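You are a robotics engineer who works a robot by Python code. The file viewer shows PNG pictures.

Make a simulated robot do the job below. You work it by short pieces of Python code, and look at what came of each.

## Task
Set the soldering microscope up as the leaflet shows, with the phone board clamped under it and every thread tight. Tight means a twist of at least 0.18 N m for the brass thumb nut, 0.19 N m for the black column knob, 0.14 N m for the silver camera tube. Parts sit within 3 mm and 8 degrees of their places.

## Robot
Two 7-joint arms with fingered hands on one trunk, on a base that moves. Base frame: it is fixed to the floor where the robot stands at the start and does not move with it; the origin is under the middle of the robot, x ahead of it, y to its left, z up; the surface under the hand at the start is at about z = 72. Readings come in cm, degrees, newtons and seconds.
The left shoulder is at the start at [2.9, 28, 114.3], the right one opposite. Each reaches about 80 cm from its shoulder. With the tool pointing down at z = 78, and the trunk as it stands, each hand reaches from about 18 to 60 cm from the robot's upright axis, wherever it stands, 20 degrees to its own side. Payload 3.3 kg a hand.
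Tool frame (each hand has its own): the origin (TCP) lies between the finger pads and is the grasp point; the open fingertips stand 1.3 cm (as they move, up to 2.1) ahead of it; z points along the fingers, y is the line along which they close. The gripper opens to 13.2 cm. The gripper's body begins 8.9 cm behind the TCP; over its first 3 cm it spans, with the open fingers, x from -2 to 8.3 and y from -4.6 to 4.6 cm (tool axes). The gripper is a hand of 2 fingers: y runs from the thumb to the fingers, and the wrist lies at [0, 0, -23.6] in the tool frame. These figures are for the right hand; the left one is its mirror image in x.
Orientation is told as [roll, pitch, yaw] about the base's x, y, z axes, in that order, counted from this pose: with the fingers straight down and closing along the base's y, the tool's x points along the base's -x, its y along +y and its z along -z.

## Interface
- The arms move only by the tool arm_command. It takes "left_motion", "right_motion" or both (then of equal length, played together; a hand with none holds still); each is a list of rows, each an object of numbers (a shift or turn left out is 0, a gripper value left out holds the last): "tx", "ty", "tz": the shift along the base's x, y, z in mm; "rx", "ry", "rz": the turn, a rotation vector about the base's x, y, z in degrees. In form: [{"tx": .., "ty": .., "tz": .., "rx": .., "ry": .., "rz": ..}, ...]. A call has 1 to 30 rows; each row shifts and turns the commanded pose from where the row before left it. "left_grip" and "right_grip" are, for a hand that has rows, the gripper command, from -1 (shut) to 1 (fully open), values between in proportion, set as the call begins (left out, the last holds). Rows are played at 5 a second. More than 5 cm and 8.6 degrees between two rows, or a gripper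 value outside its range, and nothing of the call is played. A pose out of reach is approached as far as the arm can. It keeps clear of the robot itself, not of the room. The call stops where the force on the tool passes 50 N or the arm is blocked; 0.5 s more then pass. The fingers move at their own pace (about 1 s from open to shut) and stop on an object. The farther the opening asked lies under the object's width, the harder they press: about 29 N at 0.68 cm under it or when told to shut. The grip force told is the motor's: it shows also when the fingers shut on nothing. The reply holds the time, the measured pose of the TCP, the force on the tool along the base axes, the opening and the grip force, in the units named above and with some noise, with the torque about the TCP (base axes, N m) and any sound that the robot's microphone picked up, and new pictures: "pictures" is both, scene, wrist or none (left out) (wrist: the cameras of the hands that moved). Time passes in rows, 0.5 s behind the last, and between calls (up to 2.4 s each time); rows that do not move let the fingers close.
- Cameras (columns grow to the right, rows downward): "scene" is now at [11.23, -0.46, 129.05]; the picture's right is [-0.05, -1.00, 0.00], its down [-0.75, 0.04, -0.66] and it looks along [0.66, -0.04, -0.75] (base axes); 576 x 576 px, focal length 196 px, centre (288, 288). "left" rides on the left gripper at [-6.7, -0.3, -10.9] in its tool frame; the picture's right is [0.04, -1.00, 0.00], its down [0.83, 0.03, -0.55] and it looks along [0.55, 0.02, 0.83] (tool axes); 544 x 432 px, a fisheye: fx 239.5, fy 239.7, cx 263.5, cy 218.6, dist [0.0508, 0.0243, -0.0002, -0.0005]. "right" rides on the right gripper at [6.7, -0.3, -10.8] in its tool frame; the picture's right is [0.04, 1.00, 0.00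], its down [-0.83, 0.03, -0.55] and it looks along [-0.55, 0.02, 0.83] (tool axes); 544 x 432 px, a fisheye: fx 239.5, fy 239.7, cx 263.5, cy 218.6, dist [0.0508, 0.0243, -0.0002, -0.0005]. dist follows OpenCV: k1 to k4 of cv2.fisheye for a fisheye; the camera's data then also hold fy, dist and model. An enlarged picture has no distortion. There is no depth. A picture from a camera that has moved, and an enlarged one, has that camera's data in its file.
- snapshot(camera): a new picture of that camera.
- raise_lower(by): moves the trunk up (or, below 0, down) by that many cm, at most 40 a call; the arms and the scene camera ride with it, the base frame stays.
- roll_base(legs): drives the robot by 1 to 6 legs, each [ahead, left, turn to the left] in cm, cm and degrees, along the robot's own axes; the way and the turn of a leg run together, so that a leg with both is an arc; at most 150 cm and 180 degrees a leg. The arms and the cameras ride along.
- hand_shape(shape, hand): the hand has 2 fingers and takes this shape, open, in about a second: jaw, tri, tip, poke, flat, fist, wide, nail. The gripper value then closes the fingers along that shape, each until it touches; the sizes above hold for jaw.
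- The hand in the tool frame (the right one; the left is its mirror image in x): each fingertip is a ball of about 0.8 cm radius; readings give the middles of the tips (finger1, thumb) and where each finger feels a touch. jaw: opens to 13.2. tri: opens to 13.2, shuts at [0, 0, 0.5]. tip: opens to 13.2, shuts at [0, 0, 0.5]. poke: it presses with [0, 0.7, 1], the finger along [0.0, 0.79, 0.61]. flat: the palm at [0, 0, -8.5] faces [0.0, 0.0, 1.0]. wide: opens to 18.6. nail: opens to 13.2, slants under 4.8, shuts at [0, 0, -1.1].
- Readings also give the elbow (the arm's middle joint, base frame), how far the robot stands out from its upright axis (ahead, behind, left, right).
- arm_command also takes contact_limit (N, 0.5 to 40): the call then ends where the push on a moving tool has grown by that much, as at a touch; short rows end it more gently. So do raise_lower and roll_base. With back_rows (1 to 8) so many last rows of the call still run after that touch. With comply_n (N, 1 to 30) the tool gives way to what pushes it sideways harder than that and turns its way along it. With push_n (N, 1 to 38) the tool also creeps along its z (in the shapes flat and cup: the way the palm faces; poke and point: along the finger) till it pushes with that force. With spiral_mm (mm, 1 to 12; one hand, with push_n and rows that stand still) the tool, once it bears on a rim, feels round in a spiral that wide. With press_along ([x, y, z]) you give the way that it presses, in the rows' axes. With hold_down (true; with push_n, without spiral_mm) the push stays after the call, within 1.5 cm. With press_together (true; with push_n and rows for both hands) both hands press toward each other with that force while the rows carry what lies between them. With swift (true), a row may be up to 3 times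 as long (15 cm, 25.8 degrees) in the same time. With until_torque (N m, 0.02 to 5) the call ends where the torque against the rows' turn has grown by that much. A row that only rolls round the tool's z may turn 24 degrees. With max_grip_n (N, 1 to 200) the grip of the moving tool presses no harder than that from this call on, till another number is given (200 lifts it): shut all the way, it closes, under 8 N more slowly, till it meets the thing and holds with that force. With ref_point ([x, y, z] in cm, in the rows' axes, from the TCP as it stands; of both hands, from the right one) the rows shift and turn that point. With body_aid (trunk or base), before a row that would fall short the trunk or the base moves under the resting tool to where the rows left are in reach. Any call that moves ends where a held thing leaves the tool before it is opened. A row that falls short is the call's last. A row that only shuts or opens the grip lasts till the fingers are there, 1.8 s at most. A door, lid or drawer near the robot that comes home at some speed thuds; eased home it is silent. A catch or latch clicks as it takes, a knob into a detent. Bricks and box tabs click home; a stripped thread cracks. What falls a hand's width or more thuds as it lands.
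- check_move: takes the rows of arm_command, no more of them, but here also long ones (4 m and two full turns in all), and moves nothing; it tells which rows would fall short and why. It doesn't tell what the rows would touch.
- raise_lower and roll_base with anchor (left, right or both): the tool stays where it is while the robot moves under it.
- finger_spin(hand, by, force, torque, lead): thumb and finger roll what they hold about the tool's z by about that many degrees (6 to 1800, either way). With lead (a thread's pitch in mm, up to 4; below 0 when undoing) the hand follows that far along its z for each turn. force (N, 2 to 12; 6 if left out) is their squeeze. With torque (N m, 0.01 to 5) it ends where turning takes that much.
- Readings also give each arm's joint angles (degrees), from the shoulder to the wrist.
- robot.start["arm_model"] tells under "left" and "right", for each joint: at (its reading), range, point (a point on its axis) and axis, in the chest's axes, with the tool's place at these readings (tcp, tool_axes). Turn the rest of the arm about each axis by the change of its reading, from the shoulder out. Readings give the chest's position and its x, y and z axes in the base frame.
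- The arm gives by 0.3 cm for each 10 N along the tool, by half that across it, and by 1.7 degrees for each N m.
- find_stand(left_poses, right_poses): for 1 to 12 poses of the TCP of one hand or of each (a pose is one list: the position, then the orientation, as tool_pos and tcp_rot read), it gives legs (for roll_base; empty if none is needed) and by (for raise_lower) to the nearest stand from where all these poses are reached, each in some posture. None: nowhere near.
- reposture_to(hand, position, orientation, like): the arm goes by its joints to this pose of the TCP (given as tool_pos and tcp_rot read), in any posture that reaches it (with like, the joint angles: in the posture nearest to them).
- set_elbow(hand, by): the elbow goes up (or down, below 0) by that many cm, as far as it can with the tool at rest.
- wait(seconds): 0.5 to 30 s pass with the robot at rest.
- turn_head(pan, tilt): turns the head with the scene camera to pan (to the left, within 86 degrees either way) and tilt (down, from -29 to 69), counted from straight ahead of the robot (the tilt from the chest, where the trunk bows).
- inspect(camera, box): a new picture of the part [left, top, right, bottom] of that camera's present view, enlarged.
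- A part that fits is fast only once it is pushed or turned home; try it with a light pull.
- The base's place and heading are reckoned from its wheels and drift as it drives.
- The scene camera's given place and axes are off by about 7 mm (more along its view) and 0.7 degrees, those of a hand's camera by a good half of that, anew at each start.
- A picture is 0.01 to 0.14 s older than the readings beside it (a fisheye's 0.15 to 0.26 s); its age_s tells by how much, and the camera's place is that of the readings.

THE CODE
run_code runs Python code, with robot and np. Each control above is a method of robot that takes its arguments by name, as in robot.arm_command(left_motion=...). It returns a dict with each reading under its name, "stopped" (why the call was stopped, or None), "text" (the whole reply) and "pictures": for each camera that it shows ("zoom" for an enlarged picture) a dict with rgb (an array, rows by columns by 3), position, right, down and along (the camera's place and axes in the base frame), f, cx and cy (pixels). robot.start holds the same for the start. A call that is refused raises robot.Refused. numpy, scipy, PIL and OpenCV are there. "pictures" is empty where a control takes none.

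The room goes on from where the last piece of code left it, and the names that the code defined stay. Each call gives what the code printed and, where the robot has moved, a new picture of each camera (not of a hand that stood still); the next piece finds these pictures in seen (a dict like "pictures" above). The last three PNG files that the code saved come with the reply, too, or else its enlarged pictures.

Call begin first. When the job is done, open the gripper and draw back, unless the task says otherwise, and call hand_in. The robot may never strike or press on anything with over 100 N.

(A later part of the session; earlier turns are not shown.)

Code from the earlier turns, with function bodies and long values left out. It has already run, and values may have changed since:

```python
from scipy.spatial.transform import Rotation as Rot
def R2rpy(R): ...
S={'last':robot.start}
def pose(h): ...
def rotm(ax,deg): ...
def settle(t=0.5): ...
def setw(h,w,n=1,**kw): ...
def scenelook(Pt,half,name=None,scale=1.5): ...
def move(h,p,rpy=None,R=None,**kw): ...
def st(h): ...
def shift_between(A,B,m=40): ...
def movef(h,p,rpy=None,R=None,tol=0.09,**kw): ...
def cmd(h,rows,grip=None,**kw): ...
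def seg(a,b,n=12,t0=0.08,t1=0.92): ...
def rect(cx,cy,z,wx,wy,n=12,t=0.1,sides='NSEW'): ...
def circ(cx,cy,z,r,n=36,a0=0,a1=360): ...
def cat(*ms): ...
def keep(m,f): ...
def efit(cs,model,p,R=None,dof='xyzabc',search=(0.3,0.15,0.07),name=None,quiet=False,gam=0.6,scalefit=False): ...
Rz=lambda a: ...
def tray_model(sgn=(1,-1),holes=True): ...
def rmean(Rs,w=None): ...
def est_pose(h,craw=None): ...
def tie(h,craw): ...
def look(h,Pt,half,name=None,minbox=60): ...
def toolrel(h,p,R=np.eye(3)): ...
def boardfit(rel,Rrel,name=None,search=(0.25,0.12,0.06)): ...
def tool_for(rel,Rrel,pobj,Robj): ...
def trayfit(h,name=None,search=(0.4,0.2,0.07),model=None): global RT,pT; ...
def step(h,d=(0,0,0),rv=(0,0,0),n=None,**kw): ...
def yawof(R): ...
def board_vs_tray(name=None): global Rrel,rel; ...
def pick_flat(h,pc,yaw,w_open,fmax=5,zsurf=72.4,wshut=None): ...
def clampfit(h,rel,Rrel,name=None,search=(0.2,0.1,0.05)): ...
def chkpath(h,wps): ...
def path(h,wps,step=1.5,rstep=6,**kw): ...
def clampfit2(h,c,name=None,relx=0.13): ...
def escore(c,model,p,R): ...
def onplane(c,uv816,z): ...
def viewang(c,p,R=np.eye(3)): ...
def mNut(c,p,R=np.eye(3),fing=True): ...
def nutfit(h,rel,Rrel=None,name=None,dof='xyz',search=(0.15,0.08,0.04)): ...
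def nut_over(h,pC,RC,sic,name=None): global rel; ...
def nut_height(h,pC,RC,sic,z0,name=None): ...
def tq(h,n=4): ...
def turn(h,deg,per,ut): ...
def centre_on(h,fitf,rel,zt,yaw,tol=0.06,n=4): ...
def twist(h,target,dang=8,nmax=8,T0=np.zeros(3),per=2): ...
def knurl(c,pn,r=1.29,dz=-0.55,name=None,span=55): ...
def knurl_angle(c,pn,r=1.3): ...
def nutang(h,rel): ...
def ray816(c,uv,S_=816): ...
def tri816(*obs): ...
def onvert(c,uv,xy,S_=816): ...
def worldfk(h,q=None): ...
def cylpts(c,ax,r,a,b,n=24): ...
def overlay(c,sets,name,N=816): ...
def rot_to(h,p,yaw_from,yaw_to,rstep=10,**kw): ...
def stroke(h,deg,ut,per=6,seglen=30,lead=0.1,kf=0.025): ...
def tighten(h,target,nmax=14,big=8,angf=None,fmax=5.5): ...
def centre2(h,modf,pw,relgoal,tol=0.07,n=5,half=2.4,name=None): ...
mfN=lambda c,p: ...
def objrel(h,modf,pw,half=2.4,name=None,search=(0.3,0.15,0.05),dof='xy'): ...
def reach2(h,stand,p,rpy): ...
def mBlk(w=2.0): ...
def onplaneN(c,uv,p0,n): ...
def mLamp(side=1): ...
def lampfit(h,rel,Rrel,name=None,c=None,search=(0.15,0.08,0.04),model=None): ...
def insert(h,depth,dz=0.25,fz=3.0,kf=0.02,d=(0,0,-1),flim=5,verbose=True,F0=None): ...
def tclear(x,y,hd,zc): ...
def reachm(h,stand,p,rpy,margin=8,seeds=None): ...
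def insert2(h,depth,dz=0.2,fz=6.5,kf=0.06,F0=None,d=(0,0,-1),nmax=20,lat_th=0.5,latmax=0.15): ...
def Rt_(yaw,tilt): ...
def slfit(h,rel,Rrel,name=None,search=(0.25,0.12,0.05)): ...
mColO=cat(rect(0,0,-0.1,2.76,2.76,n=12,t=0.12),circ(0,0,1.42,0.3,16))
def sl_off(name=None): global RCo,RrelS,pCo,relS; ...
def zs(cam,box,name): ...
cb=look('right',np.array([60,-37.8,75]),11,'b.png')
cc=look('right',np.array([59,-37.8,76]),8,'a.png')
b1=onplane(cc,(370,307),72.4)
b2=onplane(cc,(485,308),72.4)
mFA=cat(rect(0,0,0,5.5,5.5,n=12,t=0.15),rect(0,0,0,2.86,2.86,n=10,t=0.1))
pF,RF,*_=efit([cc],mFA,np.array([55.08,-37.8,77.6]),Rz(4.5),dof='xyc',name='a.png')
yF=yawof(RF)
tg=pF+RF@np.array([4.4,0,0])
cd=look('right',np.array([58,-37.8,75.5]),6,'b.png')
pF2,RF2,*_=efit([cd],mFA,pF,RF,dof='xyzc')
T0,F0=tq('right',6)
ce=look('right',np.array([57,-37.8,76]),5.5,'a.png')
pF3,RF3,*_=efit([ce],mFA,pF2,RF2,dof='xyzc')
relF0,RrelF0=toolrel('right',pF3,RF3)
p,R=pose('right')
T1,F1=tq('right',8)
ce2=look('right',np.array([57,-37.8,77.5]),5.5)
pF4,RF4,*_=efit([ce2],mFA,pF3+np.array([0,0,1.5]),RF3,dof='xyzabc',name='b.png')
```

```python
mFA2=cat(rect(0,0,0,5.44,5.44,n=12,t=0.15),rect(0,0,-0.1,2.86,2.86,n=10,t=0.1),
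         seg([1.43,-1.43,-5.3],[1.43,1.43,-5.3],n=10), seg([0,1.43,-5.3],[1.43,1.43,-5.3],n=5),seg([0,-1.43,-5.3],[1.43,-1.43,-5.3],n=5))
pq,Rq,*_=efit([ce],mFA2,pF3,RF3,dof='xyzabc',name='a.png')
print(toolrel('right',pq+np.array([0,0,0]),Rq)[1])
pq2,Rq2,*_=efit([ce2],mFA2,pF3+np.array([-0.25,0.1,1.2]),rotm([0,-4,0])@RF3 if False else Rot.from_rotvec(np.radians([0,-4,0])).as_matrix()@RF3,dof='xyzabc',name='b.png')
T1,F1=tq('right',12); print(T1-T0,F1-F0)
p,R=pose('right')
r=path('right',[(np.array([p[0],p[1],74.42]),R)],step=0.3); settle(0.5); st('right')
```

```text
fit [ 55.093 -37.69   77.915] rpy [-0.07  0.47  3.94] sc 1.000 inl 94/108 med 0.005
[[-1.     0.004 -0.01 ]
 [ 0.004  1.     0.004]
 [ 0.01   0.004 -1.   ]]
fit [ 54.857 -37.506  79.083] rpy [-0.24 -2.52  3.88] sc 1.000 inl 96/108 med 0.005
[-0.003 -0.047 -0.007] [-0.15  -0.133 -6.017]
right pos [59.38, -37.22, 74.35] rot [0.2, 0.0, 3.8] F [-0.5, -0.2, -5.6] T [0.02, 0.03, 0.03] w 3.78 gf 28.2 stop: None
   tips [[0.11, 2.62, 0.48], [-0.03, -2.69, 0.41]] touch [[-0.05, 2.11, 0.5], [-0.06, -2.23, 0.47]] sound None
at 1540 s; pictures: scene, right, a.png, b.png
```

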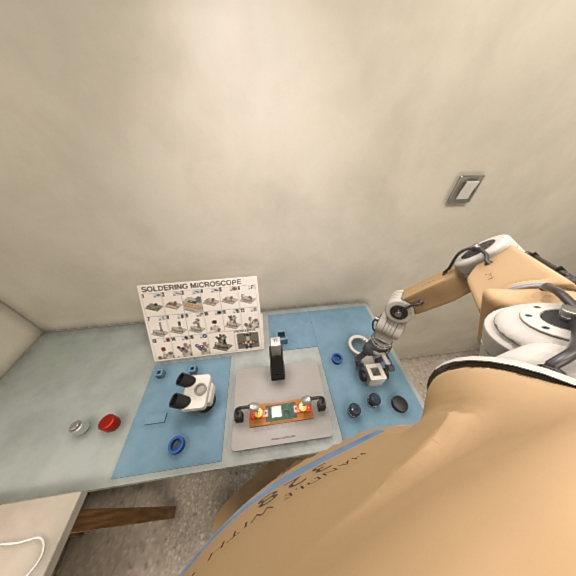

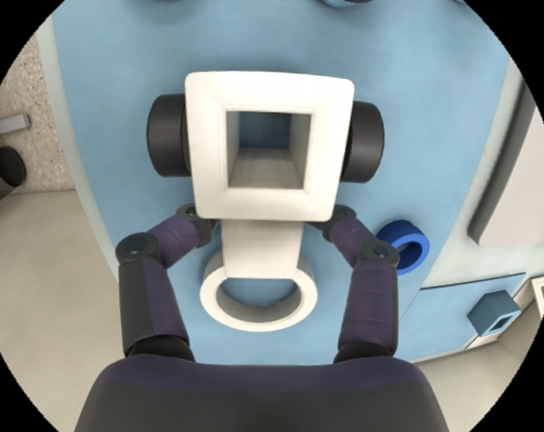

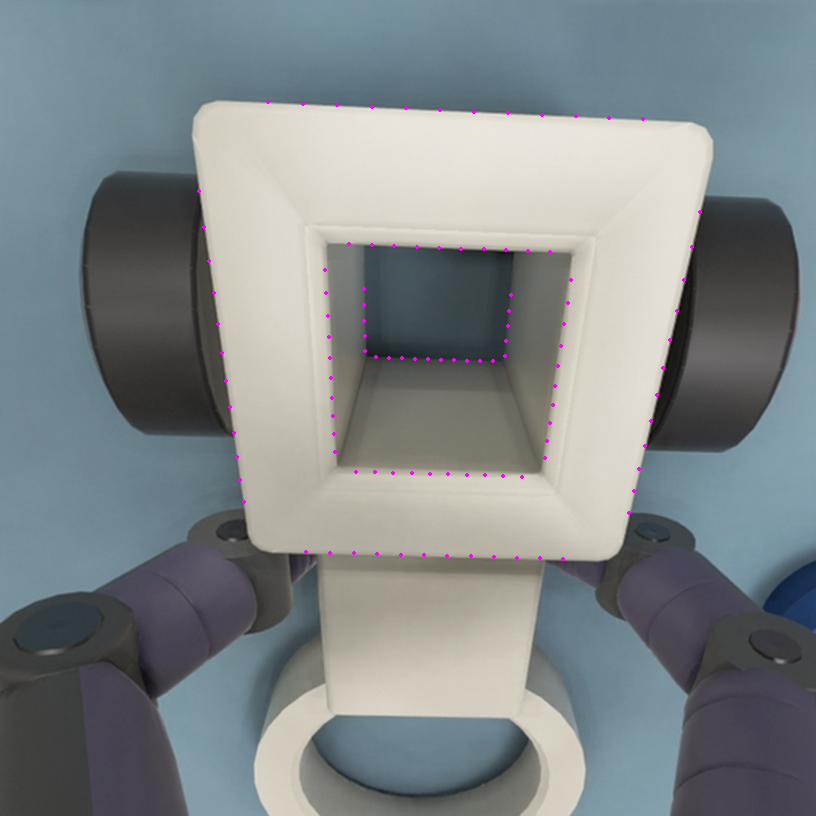

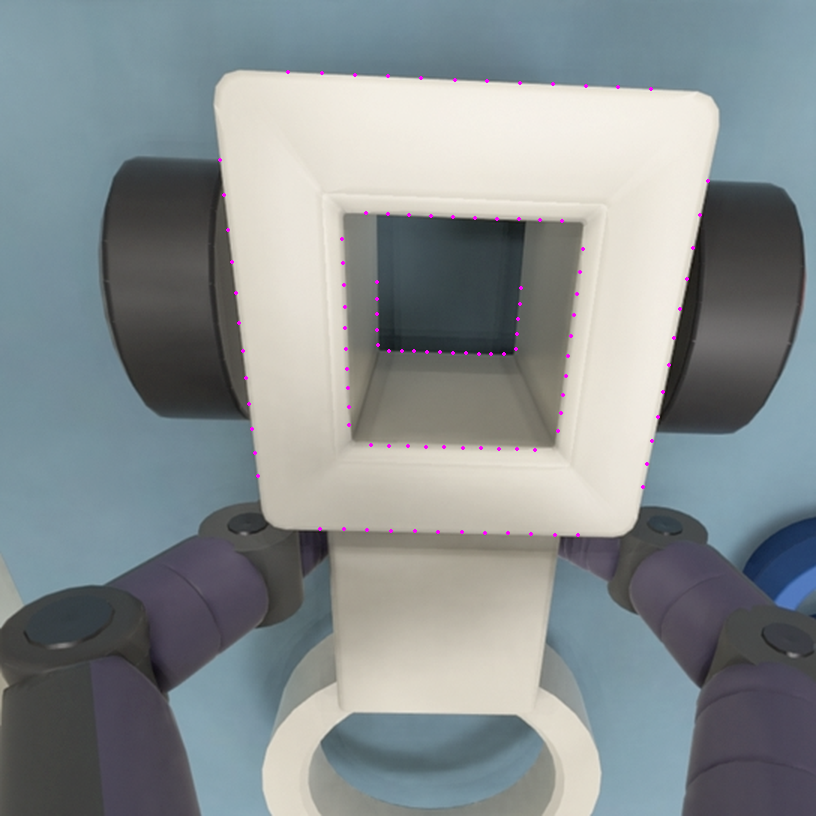

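```python
for i in range(3):
    r=cmd('right',[{'tz':-1.0},{}]); T,F=tq('right',2); print(pose('right')[0],F)
    if F[2]>-1.5: break
r=setw('right',6.4,n=3); settle(0.5); st('right')
ce=look('right',np.array([57,-37.6,76]),5.5)
pq,Rq,*_=efit([ce],mFA2,pF3+np.array([0,0.15,0.1]),RF3,dof='xyzc')
tg=pq+Rq@np.array([3.75,0,0]); 
r=movef('right',np.array([tg[0],tg[1],74.6]),[0,0,yawof(Rq)]); settle(0.5); st('right')
ce=look('right',np.array([56.5,-37.6,76]),5.5,'a.png')
pq,Rq,*_=efit([ce],mFA2,pq,Rq,dof='xyzc'); print(toolrel('right',pq,Rq)[0])
```

```text
[ 59.38 -37.22  74.34] [ 0.8 -0.8 -2.5]
[ 59.38 -37.21  74.32] [ 0.6  -0.4   0.25]
right pos [59.36, -37.22, 74.31] rot [0.1, 0.0, 3.7] F [-0.4, 0.4, 0.6] T [0.0, 0.02, -0.03] w 6.44 gf 0.1 stop: None
   tips [[-0.08, 3.95, 0.5], [0.03, -4.1, 0.45]] touch None sound None
fit [ 54.971 -37.476  77.749] rpy [0.   0.   3.87] sc 1.000 inl 87/108 med 0.008
fine 2 [-0.037  0.037  0.07 ] [-0.1   -0.007  0.174] F [0.6, -0.3, -1.0]
right pos [58.76, -37.24, 74.54] rot [0.1, 0.0, 3.7] F [-0.3, -1.0, 0.3] T [0.0, -0.01, 0.01] w 6.44 gf 0.1 stop: None
   tips [[-0.08, 3.95, 0.5], [0.03, -4.1, 0.45]] touch None sound None
fit [ 54.858 -37.458  77.81 ] rpy [0. 0. 4.] sc 1.000 inl 93/108 med 0.008
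[ 3.89   0.028 -3.212]
at 1548 s; pictures: scene, right, a.png
```

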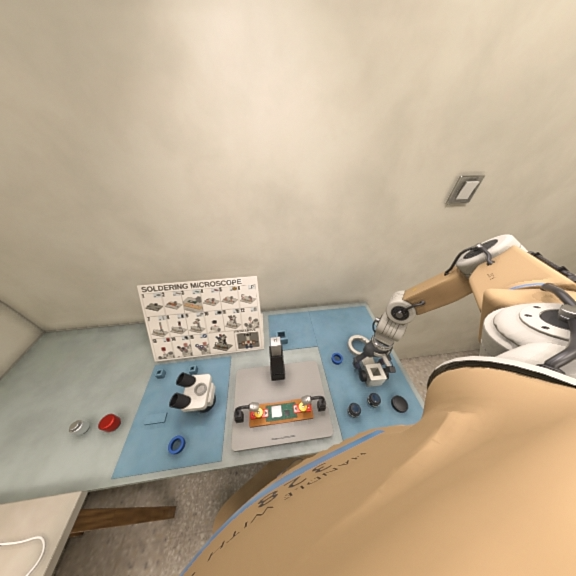

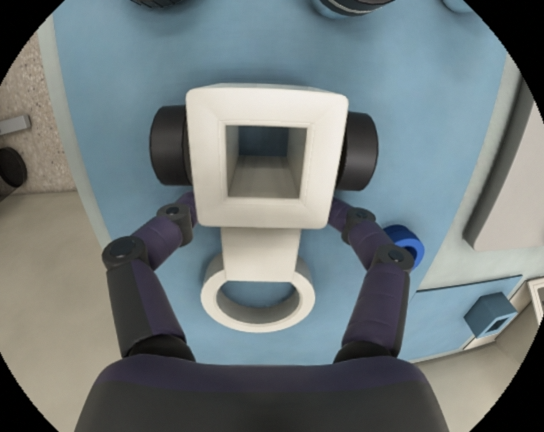

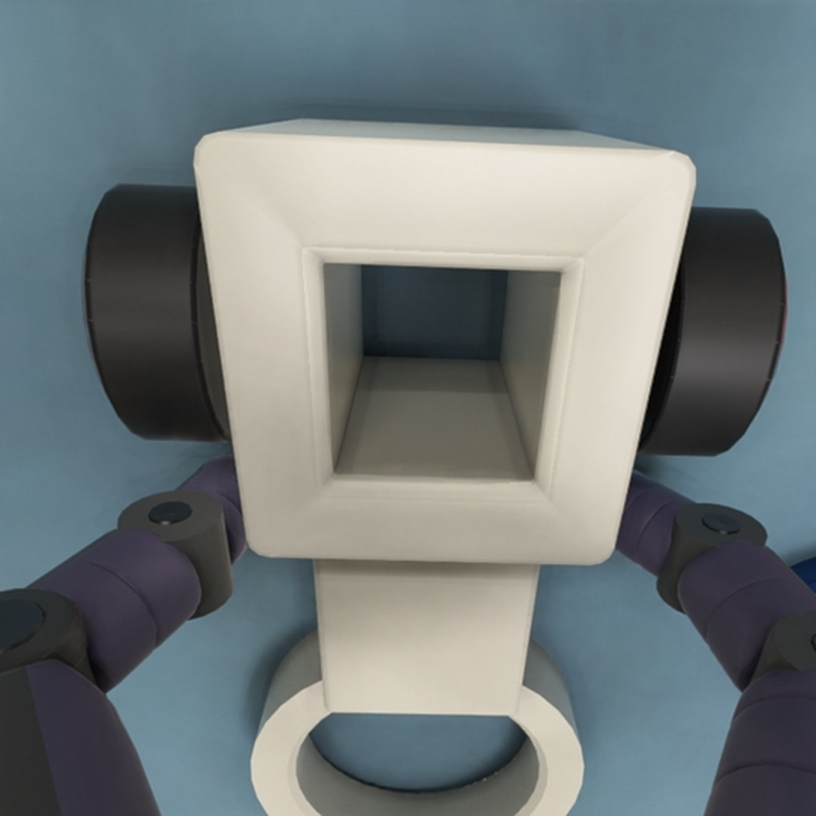

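```python
r=cmd('right',[{'tx':-1.3},{},{}]); 
r=setw('right',4.9,n=2)
r=cmd('right',[{}]*4,grip=-1,max_grip_n=40); st('right')
ce=look('right',np.array([56.5,-37.6,76]),5.5)
pq,Rq,*_=efit([ce],mFA2,pq,Rq,dof='xyzabc',name='a.png'); relF0,RrelF0=toolrel('right',pq,Rq); print(relF0,RrelF0)
p,R=pose('right')
r=path('right',[(p+np.array([0,0,1.8]),R)],step=0.4); settle(0.8); st('right')
T1,F1=tq('right',8); print(T1-T0,F1-F0)
def fafit(rel,Rrel,name=None,dof='xyzabc'):
    p,R=pose('right'); pw=p+R@rel; Rw=R@Rrel
    c=look('right',pw+Rw@np.array([1.0,0,-1.5]),5.5)
    q,Q,*_=efit([c],mFA2,pw,Rw,dof=dof,name=name)
    return (q,Q)+toolrel('right',q,Q)+(c,)
pq,Rq,relF,RrelF,c=fafit(relF0,RrelF0,'b.png'); print(relF,RrelF)
```

```text
right pos [58.6, -37.2, 74.62] rot [0.1, 0.0, 3.7] F [-0.3, -1.3, 0.2] T [0.02, -0.02, 0.0] w 3.81 gf 29.0 stop: None
   tips [[-0.03, 2.61, 0.49], [0.0, -2.64, 0.33]] touch [[-0.01, 2.22, 0.54], [0.02, -2.19, 0.35]] sound None
fit [ 54.908 -37.423  77.871] rpy [-0.03  0.5   3.93] sc 1.000 inl 100/108 med 0.008
[ 3.672  0.066 -3.3  ] [[-1.     0.003 -0.009]
 [ 0.003  1.     0.002]
 [ 0.009  0.002 -1.   ]]
right pos [58.73, -37.17, 76.38] rot [0.1, 0.0, 3.7] F [0.2, -0.2, -5.6] T [-0.02, 0.0, 0.04] w 3.8 gf 29.1 stop: None
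   tips [[-0.03, 2.61, 0.49], [0.0, -2.64, 0.33]] touch [[-0.01, 2.2, 0.54], [-0.07, -2.24, 0.44]] sound None
[-0.004 -0.004 -0.   ] [-0.317 -0.138 -6.392]
fit [ 55.083 -37.262  79.73 ] rpy [-0.41  1.68  3.88] sc 1.000 inl 99/108 med 0.006
[ 3.603  0.106 -3.343] [[-1.     0.003 -0.03 ]
 [ 0.003  1.     0.009]
 [ 0.03   0.009 -1.   ]]
at 1558 s; pictures: scene, right, a.png, b.png
```

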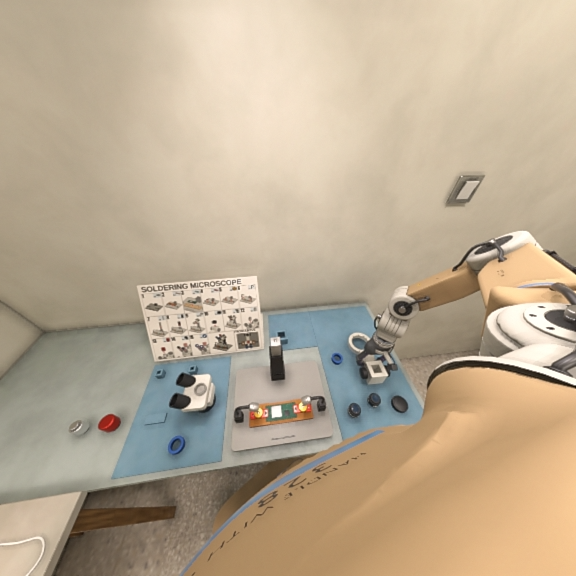

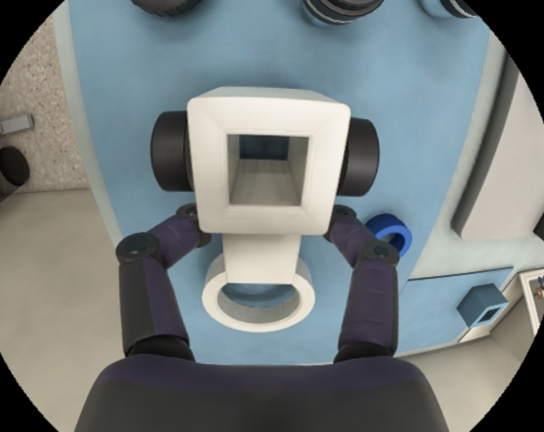

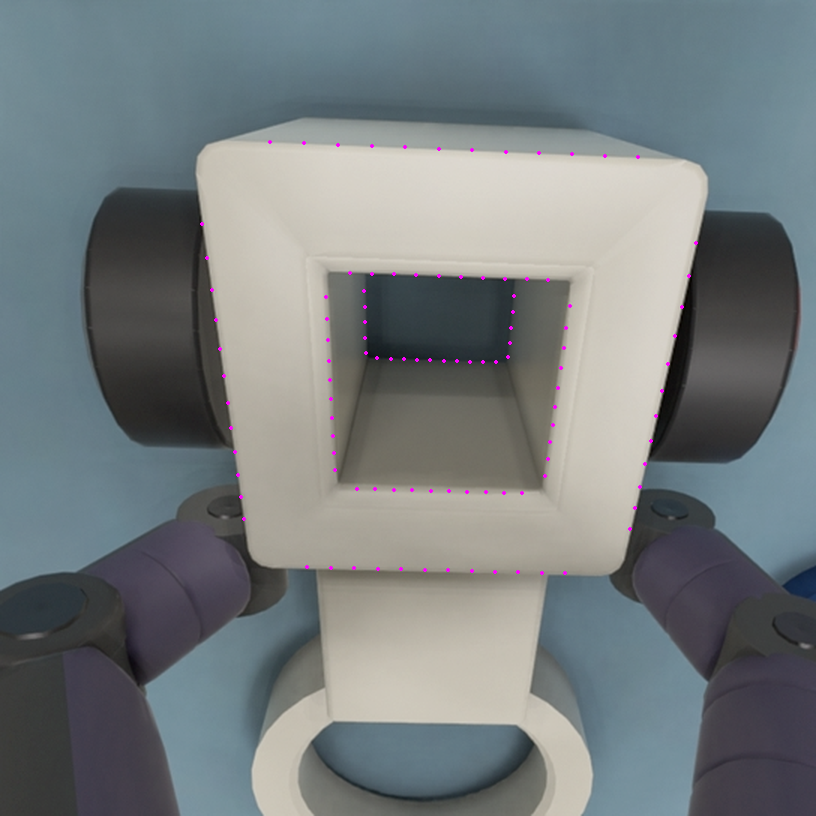

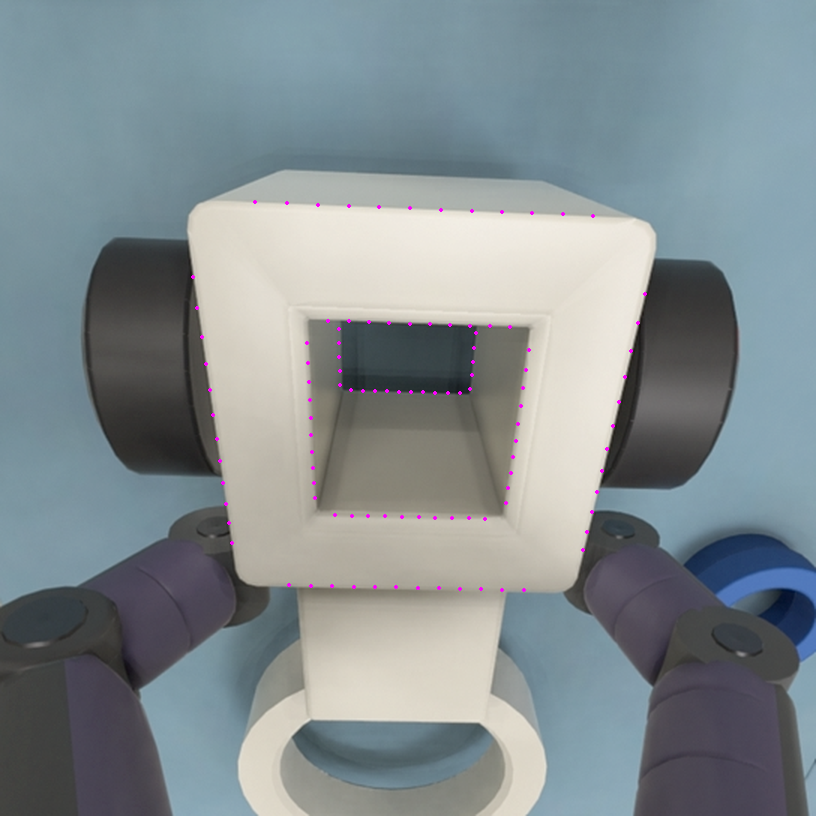

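```python
p,R=pose('right')
wps=[(np.array([58,-37,90]),Rt_(3.7,0)),(np.array([56,-33,99]),Rt_(40,0)),(np.array([54,-28,100.5]),Rt_(110,0)),(np.array([53.5,-22,100.5]),Rt_(185.5,0)),(np.array([53.8,-11,100.5]),Rt_(185.5,0)),(np.array([53.3,-4.2,100.5]),Rt_(185.5,0)),(np.array([53.3,-4.2,91]),Rt_(185.5,0))]
print(chkpath('right',wps))
print(S['last']['chest position'])
```

```text
(16, 'right hand would fall short: row 8, 9, 10, 11, 15, 16 (row 8: joint 2, 4 at its end (1 is at the shoulder); short by 1.0 cm and 12.0 degrees; another posture of the arm reaches the last pose; with body_aid the robot looks for a place from which the rows are in reach)\nright fingertips at the last pose, as now bent (base frame): [[53.5, -6.8, 90.6], [52.9, -1.6, 90.7]]')
[14.91, -7.5, 128.14]
at 1558 s; pictures: scene
```

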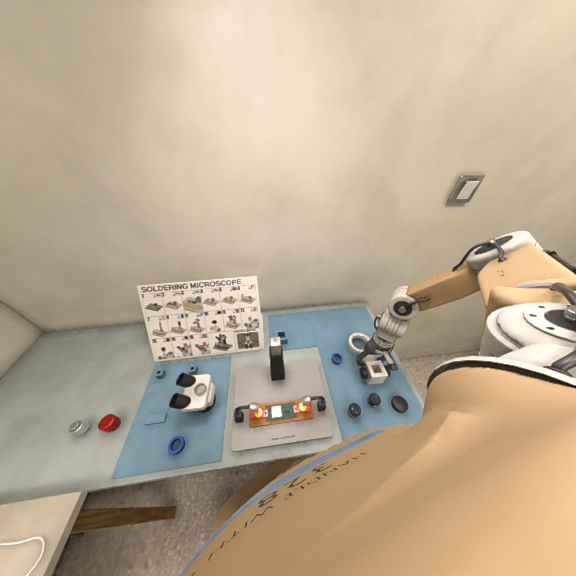

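```python
print(S['last']['robot x, y, heading'],S['last']['trunk travel left (down, up)'])
for zc in [122,128,135,140]:
    print(zc,[ (reachm('right',(14.2,-8.04,34,zc),np.array(P),Rt_(y_,0))) for P,y_ in [([58.7,-37.2,76.4],3.7),([60,-30,88],90),([58,-20,90],185.5),([56,-13,100],185.5),([53.3,-4.2,100],185.5),([53.3,-4.2,91],185.5)]])
wps=[(np.array([59,-37,86]),Rt_(3.7,0)),(np.array([60,-30,88]),Rt_(90,0)),(np.array([60,-22,90]),Rt_(185.5,0)),(np.array([58,-14,100]),Rt_(185.5,0)),(np.array([53.3,-4.2,100]),Rt_(185.5,0)),(np.array([53.3,-4.2,91]),Rt_(185.5,0))]
print(chkpath('right',wps))
```

```text
[14.21, -8.04, 34.0] [-56.4, 19.7]
122 [([89, 84, -133, 111, -49, -14, 52], 0.0), ([118, 77, -134, 125, -74, -4, -11], 0.0), ([121, 50, -139, 128, -60, 1, -82], 0.0), ([132, 38, -127, 127, -64, 21, -68], 0.0), ([127, 21, -121, 116, -60, 24, -60], 0.0), ([115, 18, -128, 114, -54, 10, -60], 0.0)]
128 [([75, 74, -133, 101, -33, -13, 51], 0.0), ([106, 73, -137, 119, -60, -10, -15], 0.0), ([108, 49, -139, 122, -54, -7, -86], 0.0), ([123, 37, -131, 127, -59, 10, -68], 0.0), ([119, 19, -126, 116, -56, 15, -59], 0.0), ([106, 15, -132, 110, -50, 3, -62], 0.0)]
135 [([59, 63, -131, 86, -21, -9, 52], 0.0), ([90, 66, -138, 109, -44, -14, -19], 0.0), ([94, 46, -139, 112, -46, -13, -92], 0.0), ([112, 34, -136, 122, -52, 0, -71], 0.0), ([109, 16, -131, 112, -51, 5, -61], 0.0), ([96, 12, -137, 101, -44, -2, -66], 0.0)]
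140 [([49, 54, -128, 71, -15, -4, 54], 0.0), ([80, 60, -138, 100, -34, -13, -21], 0.0), ([85, 42, -139, 104, -39, -14, -95], 0.0), ([104, 31, -139, 116, -47, -6, -74], 0.0), ([102, 14, -134, 106, -47, 1, -64], 0.0), ([88, 10, -139, 92, -41, -4, -70], 0.0)]
(16, 'every row is in reach\nright fingertips at the last pose, as now bent (base frame): [[53.4, -6.8, 90.5], [52.9, -1.6, 90.7]]')
at 1558 s; pictures: scene
```

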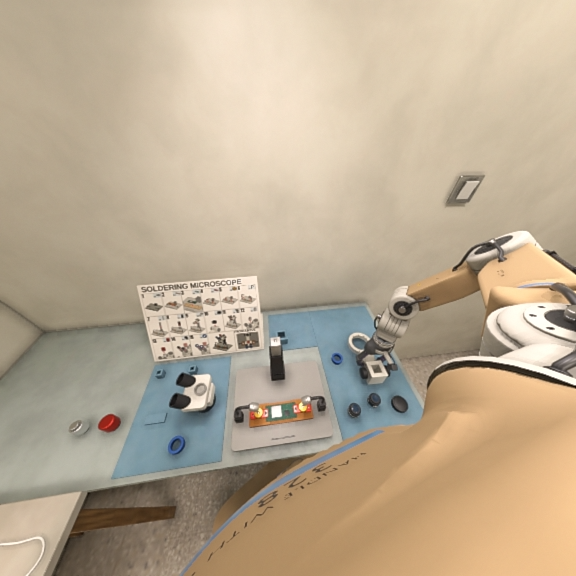

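```python
wps=[(np.array([59,-37,87]),Rt_(3.7,0)),(np.array([60,-31,90]),Rt_(90,0)),(np.array([60,-23,91]),Rt_(185.5,0)),(np.array([58,-15,100]),Rt_(185.5,0))]
print(chkpath('right',wps+[(np.array([53.3,-4.2,100]),Rt_(185.5,0)),(np.array([53.3,-4.2,91]),Rt_(185.5,0))]))
r=path('right',wps[:2],step=1.0,rstep=4); st('right')
r=path('right',wps[2:],step=1.0,rstep=4); settle(0.8); st('right')
pq,Rq,relF,RrelF,c=fafit(relF,RrelF,'b.png'); print(relF,RrelF)
```

```text
(17, 'every row is in reach\nright fingertips at the last pose, as now bent (base frame): [[53.4, -6.8, 90.5], [52.9, -1.6, 90.7]]')
right pos [60.0, -30.92, 90.09] rot [0.0, -0.3, 90.2] F [-0.4, 0.4, -6.1] T [0.02, 0.02, 0.03] w 3.8 gf 29.5 stop: None
   tips [[-0.03, 2.61, 0.49], [0.0, -2.64, 0.33]] touch [[0.03, 2.28, 0.45], [-0.02, -2.24, 0.41]] sound None
right pos [58.05, -15.05, 99.9] rot [-0.1, -0.3, -174.7] F [1.4, -0.3, -7.1] T [0.02, -0.04, 0.02] w 3.74 gf 29.0 stop: None
   tips [[-0.03, 2.61, 0.49], [-0.02, -2.66, 0.58]] touch [[-0.02, 2.13, 0.54], [-0.06, -2.17, 0.5]] sound None
fit [ 61.619 -14.714 103.321] rpy [   0.21    2.42 -174.53] sc 1.000 inl 76/108 med 0.013
[ 3.533  0.053 -3.392] [[-0.999  0.002 -0.046]
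 [ 0.002  1.    -0.004]
 [ 0.046 -0.004 -0.999]]
at 1575 s; pictures: scene, right, b.png
```

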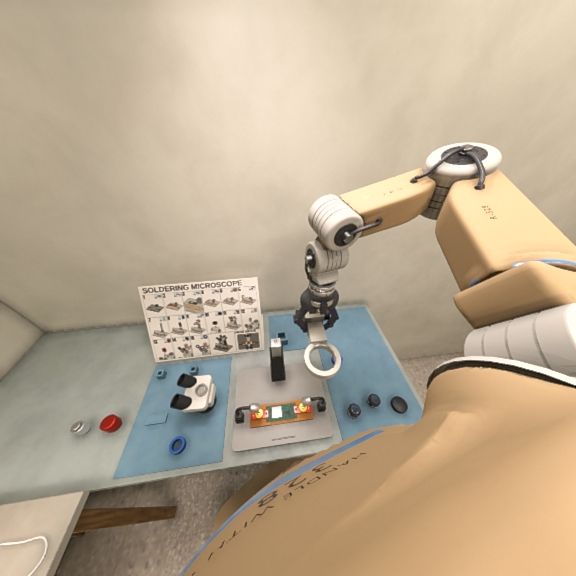

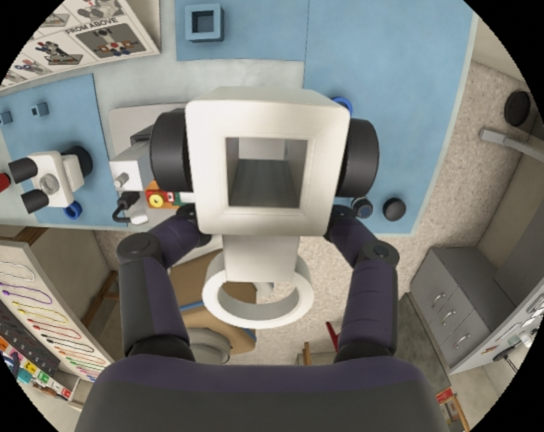

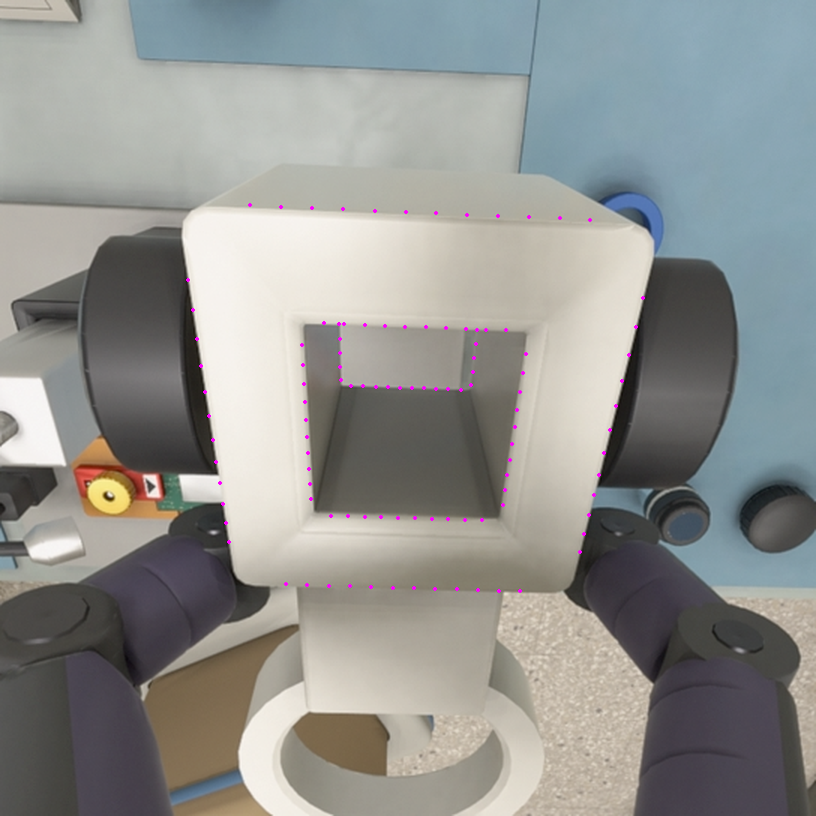

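```python
cK=look('right',np.array([56.9,-3.9,94.8]),3.5)
print(mColO[0][[0,12,24,36,48,60]])
mColTop=cat(rect(0,0,0,2.75,2.75,n=12,t=0.12),circ(0,0,1.43,0.38,n=16))
q,Q,*_=efit([cK],mColTop,np.array([56.9,-3.9,94.8]),Rz(5.5),dof='xy',name='a.png')
RFg=Rz(185.5)@Rot.from_rotvec([0,np.radians(0.5),0]).as_matrix()
pt,Rt=tool_for(relF,RrelF,np.array([q[0],q[1],103.2]),RFg); print(pt,R2rpy(Rt))
r=path('right',[(pt,Rt)],step=0.8,rstep=3,contact_limit=6); settle(0.8); st('right')
pq,Rq,relF,RrelF,c=fafit(relF,RrelF,'b.png'); print(relF,RrelF)
scenelook(np.array([55,-4,96]),9,'c.png')
```

```text
[[ 1.38  -1.049 -0.1  ]
 [-1.38  -1.049 -0.1  ]
 [-1.049 -1.38  -0.1  ]
 [-1.049  1.38  -0.1  ]
 [ 0.3    0.     1.42 ]
 [-0.    -0.3    1.42 ]]
fit [56.797 -4.05  94.8  ] rpy [0.  0.  5.5] sc 1.000 inl 31/64 med 0.005
[53.149 -4.328 99.943] [  -0.232   -2.156 -174.605]
right pos [53.27, -4.31, 99.93] rot [-0.4, -2.2, -174.6] F [-1.0, -0.5, -6.5] T [-0.01, -0.02, 0.0] w 3.74 gf 28.6 stop: None
   tips [[-0.03, 2.61, 0.49], [-0.02, -2.66, 0.58]] touch [[0.0, 2.11, 0.57], [-0.06, -2.32, 0.46]] sound None
fit [ 56.89   -4.008 103.166] rpy [  -0.23    3.86 -174.58] sc 1.000 inl 74/108 med 0.015
[ 3.501  0.055 -3.395] [[-0.994  0.001 -0.106]
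 [ 0.001  1.    -0.001]
 [ 0.106 -0.001 -0.994]]
at 1581 s; pictures: scene, right, a.png, b.png, c.png
```

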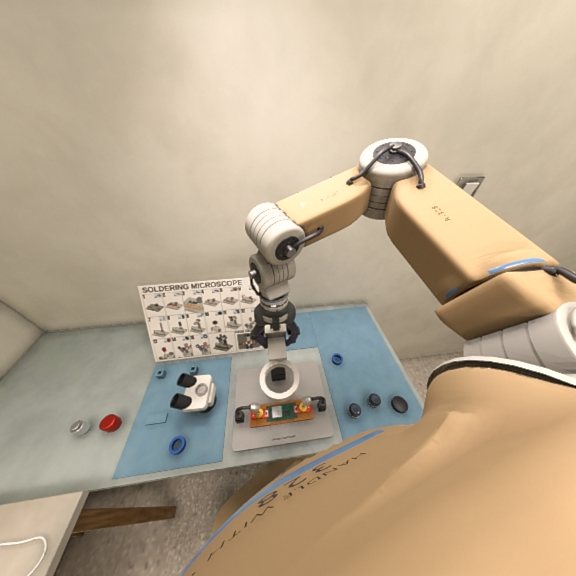

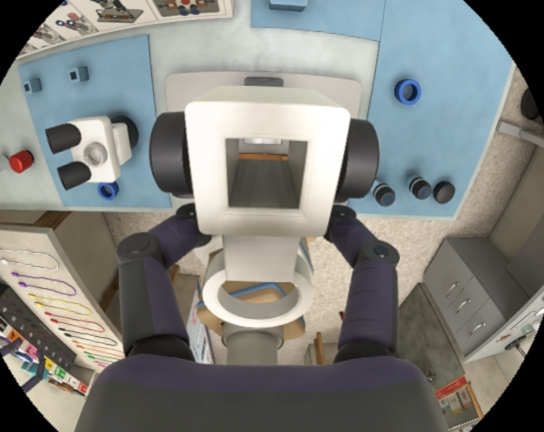

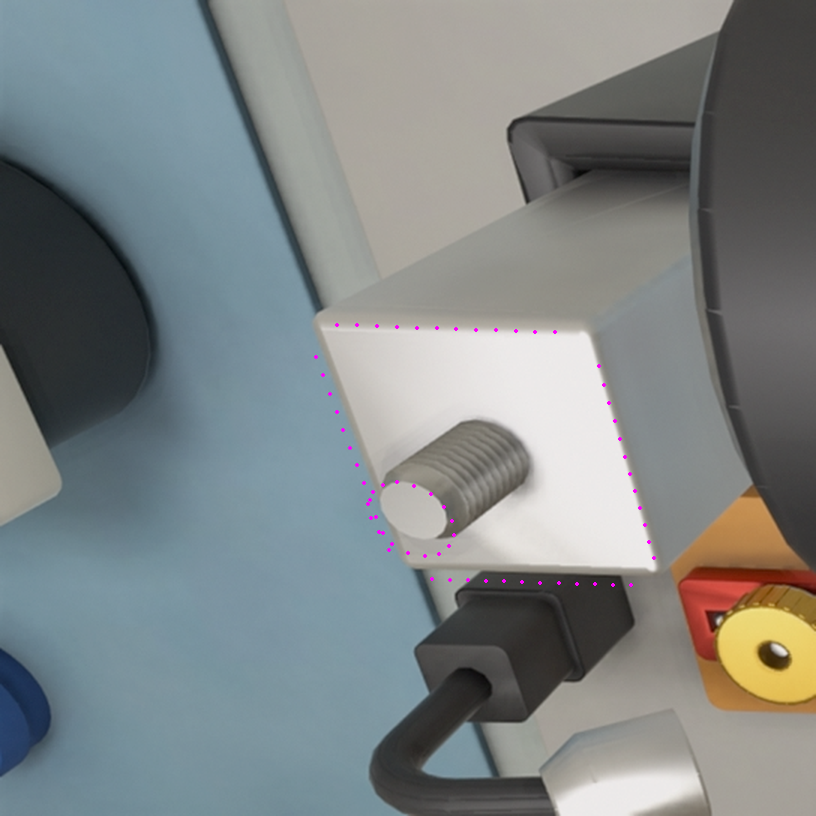

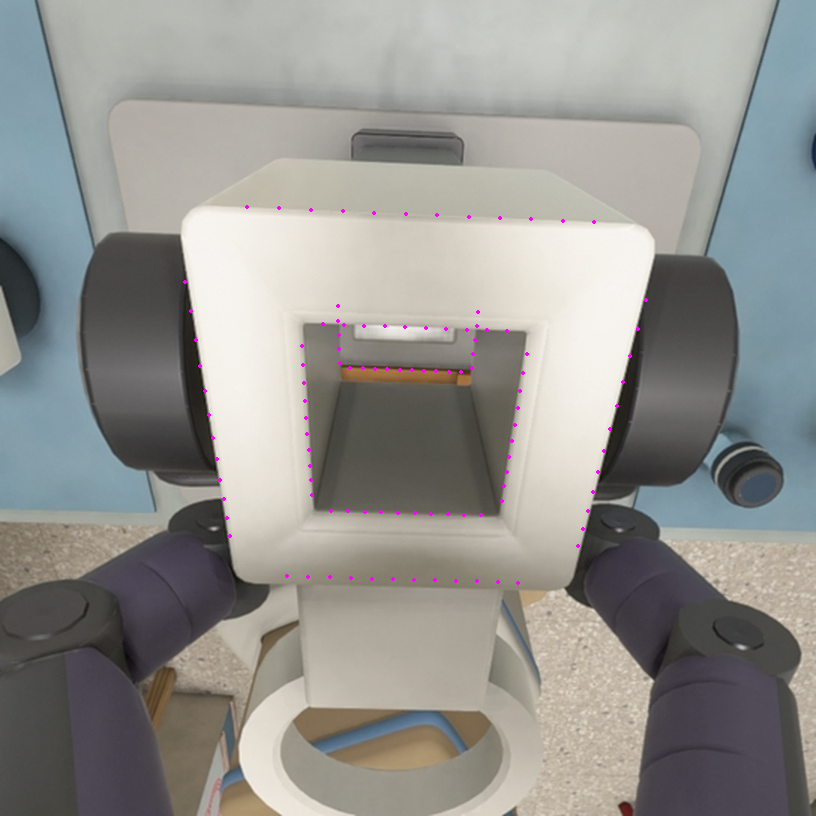

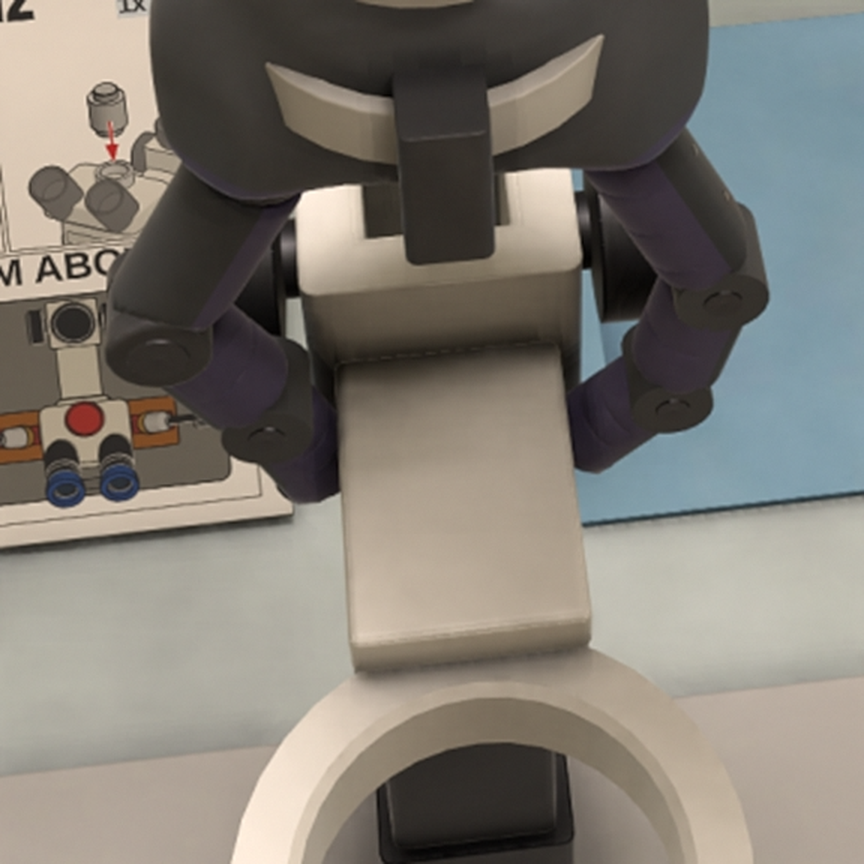

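```python
p0_,R0_,*_=efit([ce],mFA2,np.array([54.908,-37.423,77.871]),Rz(3.93),dof='xyzc')
def toobj(c,uv,zrel):
    P=onplane(c,uv,p0_[2]+zrel); return R0_.T@(P-p0_)
n1=toobj(ce,(332,720),-2.5); n2=toobj(ce,(524,724),-2.5); print(n1,n2)
k1=toobj(ce,(305,118),-5.4); k2=toobj(ce,(588,130),-5.4); print(k1,k2)
mFA3=cat(rect(0,0,0,5.44,5.44,n=10,t=0.15),rect(0,0,-0.1,2.84,2.84,n=8,t=0.1),seg(n1,n2,n=16,t0=0.15,t1=0.85),seg(k1,k2,n=16,t0=0.1,t1=0.9))
q,Q,*_=efit([ce],mFA3,p0_,R0_,dof='xyzabc')
mFA2_=mFA2; mFA2=mFA3
RrelF=np.array([[-0.999,0.002,-0.046],[0.002,1,-0.004],[0.046,-0.004,-0.999]]); RrelF=Rot.from_matrix(RrelF).as_matrix()
pq,Rq,relF,RrelF,c=fafit(np.array([3.53,0.05,-3.39]),RrelF,'b.png'); print(relF,RrelF)
mColTop=cat(rect(0,0,0,2.58,2.58,n=12,t=0.12),circ(0,0,1.43,0.3,n=16))
q,Q,*_=efit([cK],mColTop,np.array([56.88,-4.1,94.8]),Rz(5.5),dof='xyzc',name='a.png')
q,Q,*_=efit([cK],mColTop,np.array([56.88,-4.1,94.8]),Rz(5.5),dof='xyc')
```

```text
fit [ 54.909 -37.426  77.859] rpy [0.   0.   4.02] sc 1.000 inl 91/108 med 0.010
[ 8.828 -2.133 -2.5  ] [ 8.848  2.223 -2.5  ]
[-2.717 -2.377 -5.4  ] [-2.713  2.439 -5.4  ]
fit [ 54.897 -37.424  77.876] rpy [-0.06 -0.04  3.98] sc 1.000 inl 89/104 med 0.004
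fit [ 56.902  -4.008 103.195] rpy [  -0.47    0.63 -174.48] sc 1.000 inl 84/104 med 0.005
[ 3.511  0.056 -3.425] [[-0.999  0.002 -0.049]
 [ 0.002  1.     0.003]
 [ 0.049  0.003 -0.999]]
fit [56.947 -4.195 94.932] rpy [0.   0.   5.54] sc 1.000 inl 51/64 med 0.007
fit [56.891 -4.11  94.8  ] rpy [0.   0.   5.72] sc 1.000 inl 50/64 med 0.013
at 1581 s; pictures: b.png, a.png
```

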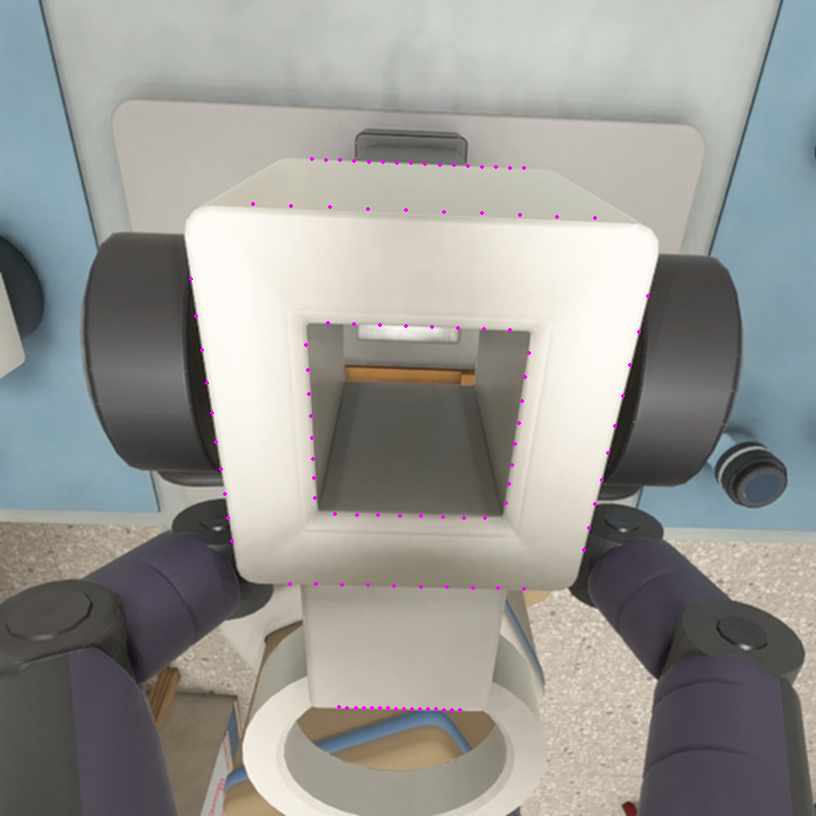

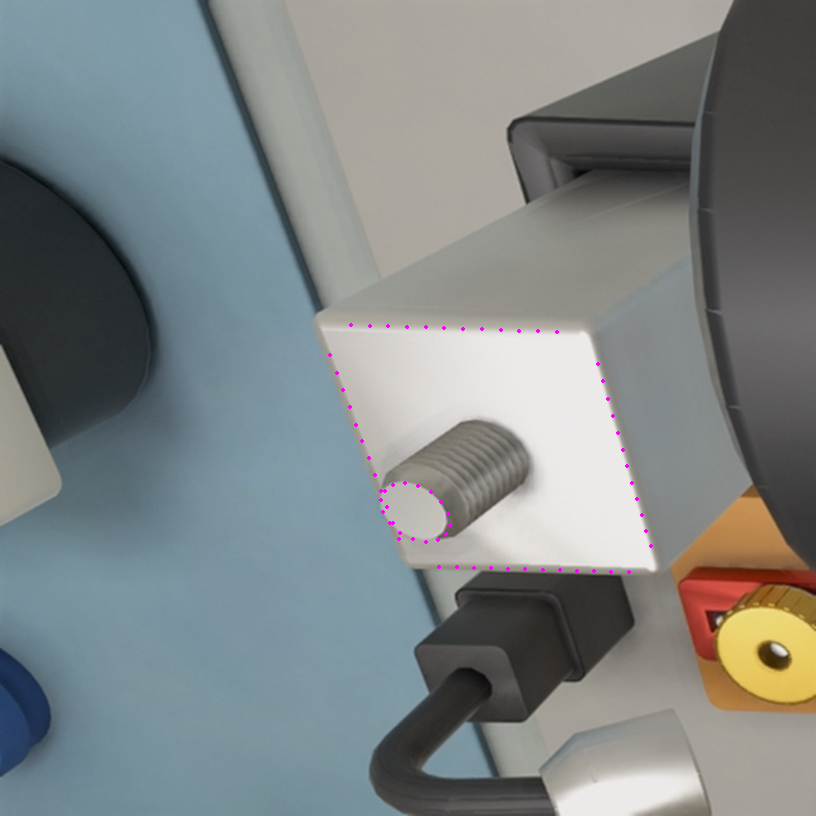

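```python
RFg=Rz(185.55)
pt,Rt=tool_for(relF,RrelF,np.array([56.9,-4.05,100.65]),RFg); print(pt,R2rpy(Rt))
r=path('right',[(pt,Rt)],step=0.4,rstep=3,contact_limit=4); settle(0.8); st('right')
pq,Rq,relF,RrelF,c=fafit(relF,RrelF,'b.png'); print(relF,RrelF)
cz=look('right',np.array([56.0,-4.1,95.5]),2.2,'a.png')
print('bore bottom', pq+Rq@np.array([0,0,-5.4]))
```

```text
[53.237 -4.352 97.402] [   0.183   -2.825 -174.59 ]
right pos [53.41, -4.43, 97.4] rot [0.2, -2.8, -174.6] F [-0.2, -0.4, -6.2] T [-0.01, -0.01, 0.0] w 3.74 gf 29.2 stop: None
   tips [[-0.03, 2.61, 0.49], [-0.04, -2.85, 0.57]] touch [[-0.09, 2.13, 0.5], [0.03, -2.33, 0.45]] sound None
fit [ 57.084  -4.019 100.694] rpy [   0.07    0.07 -174.5 ] sc 1.000 inl 87/104 med 0.005
[ 3.504  0.052 -3.428] [[-0.999  0.002 -0.05 ]
 [ 0.002  1.     0.003]
 [ 0.05   0.003 -0.999]]
bore bottom [57.091 -4.025 95.294]
at 1584 s; pictures: scene, right, b.png, a.png
```

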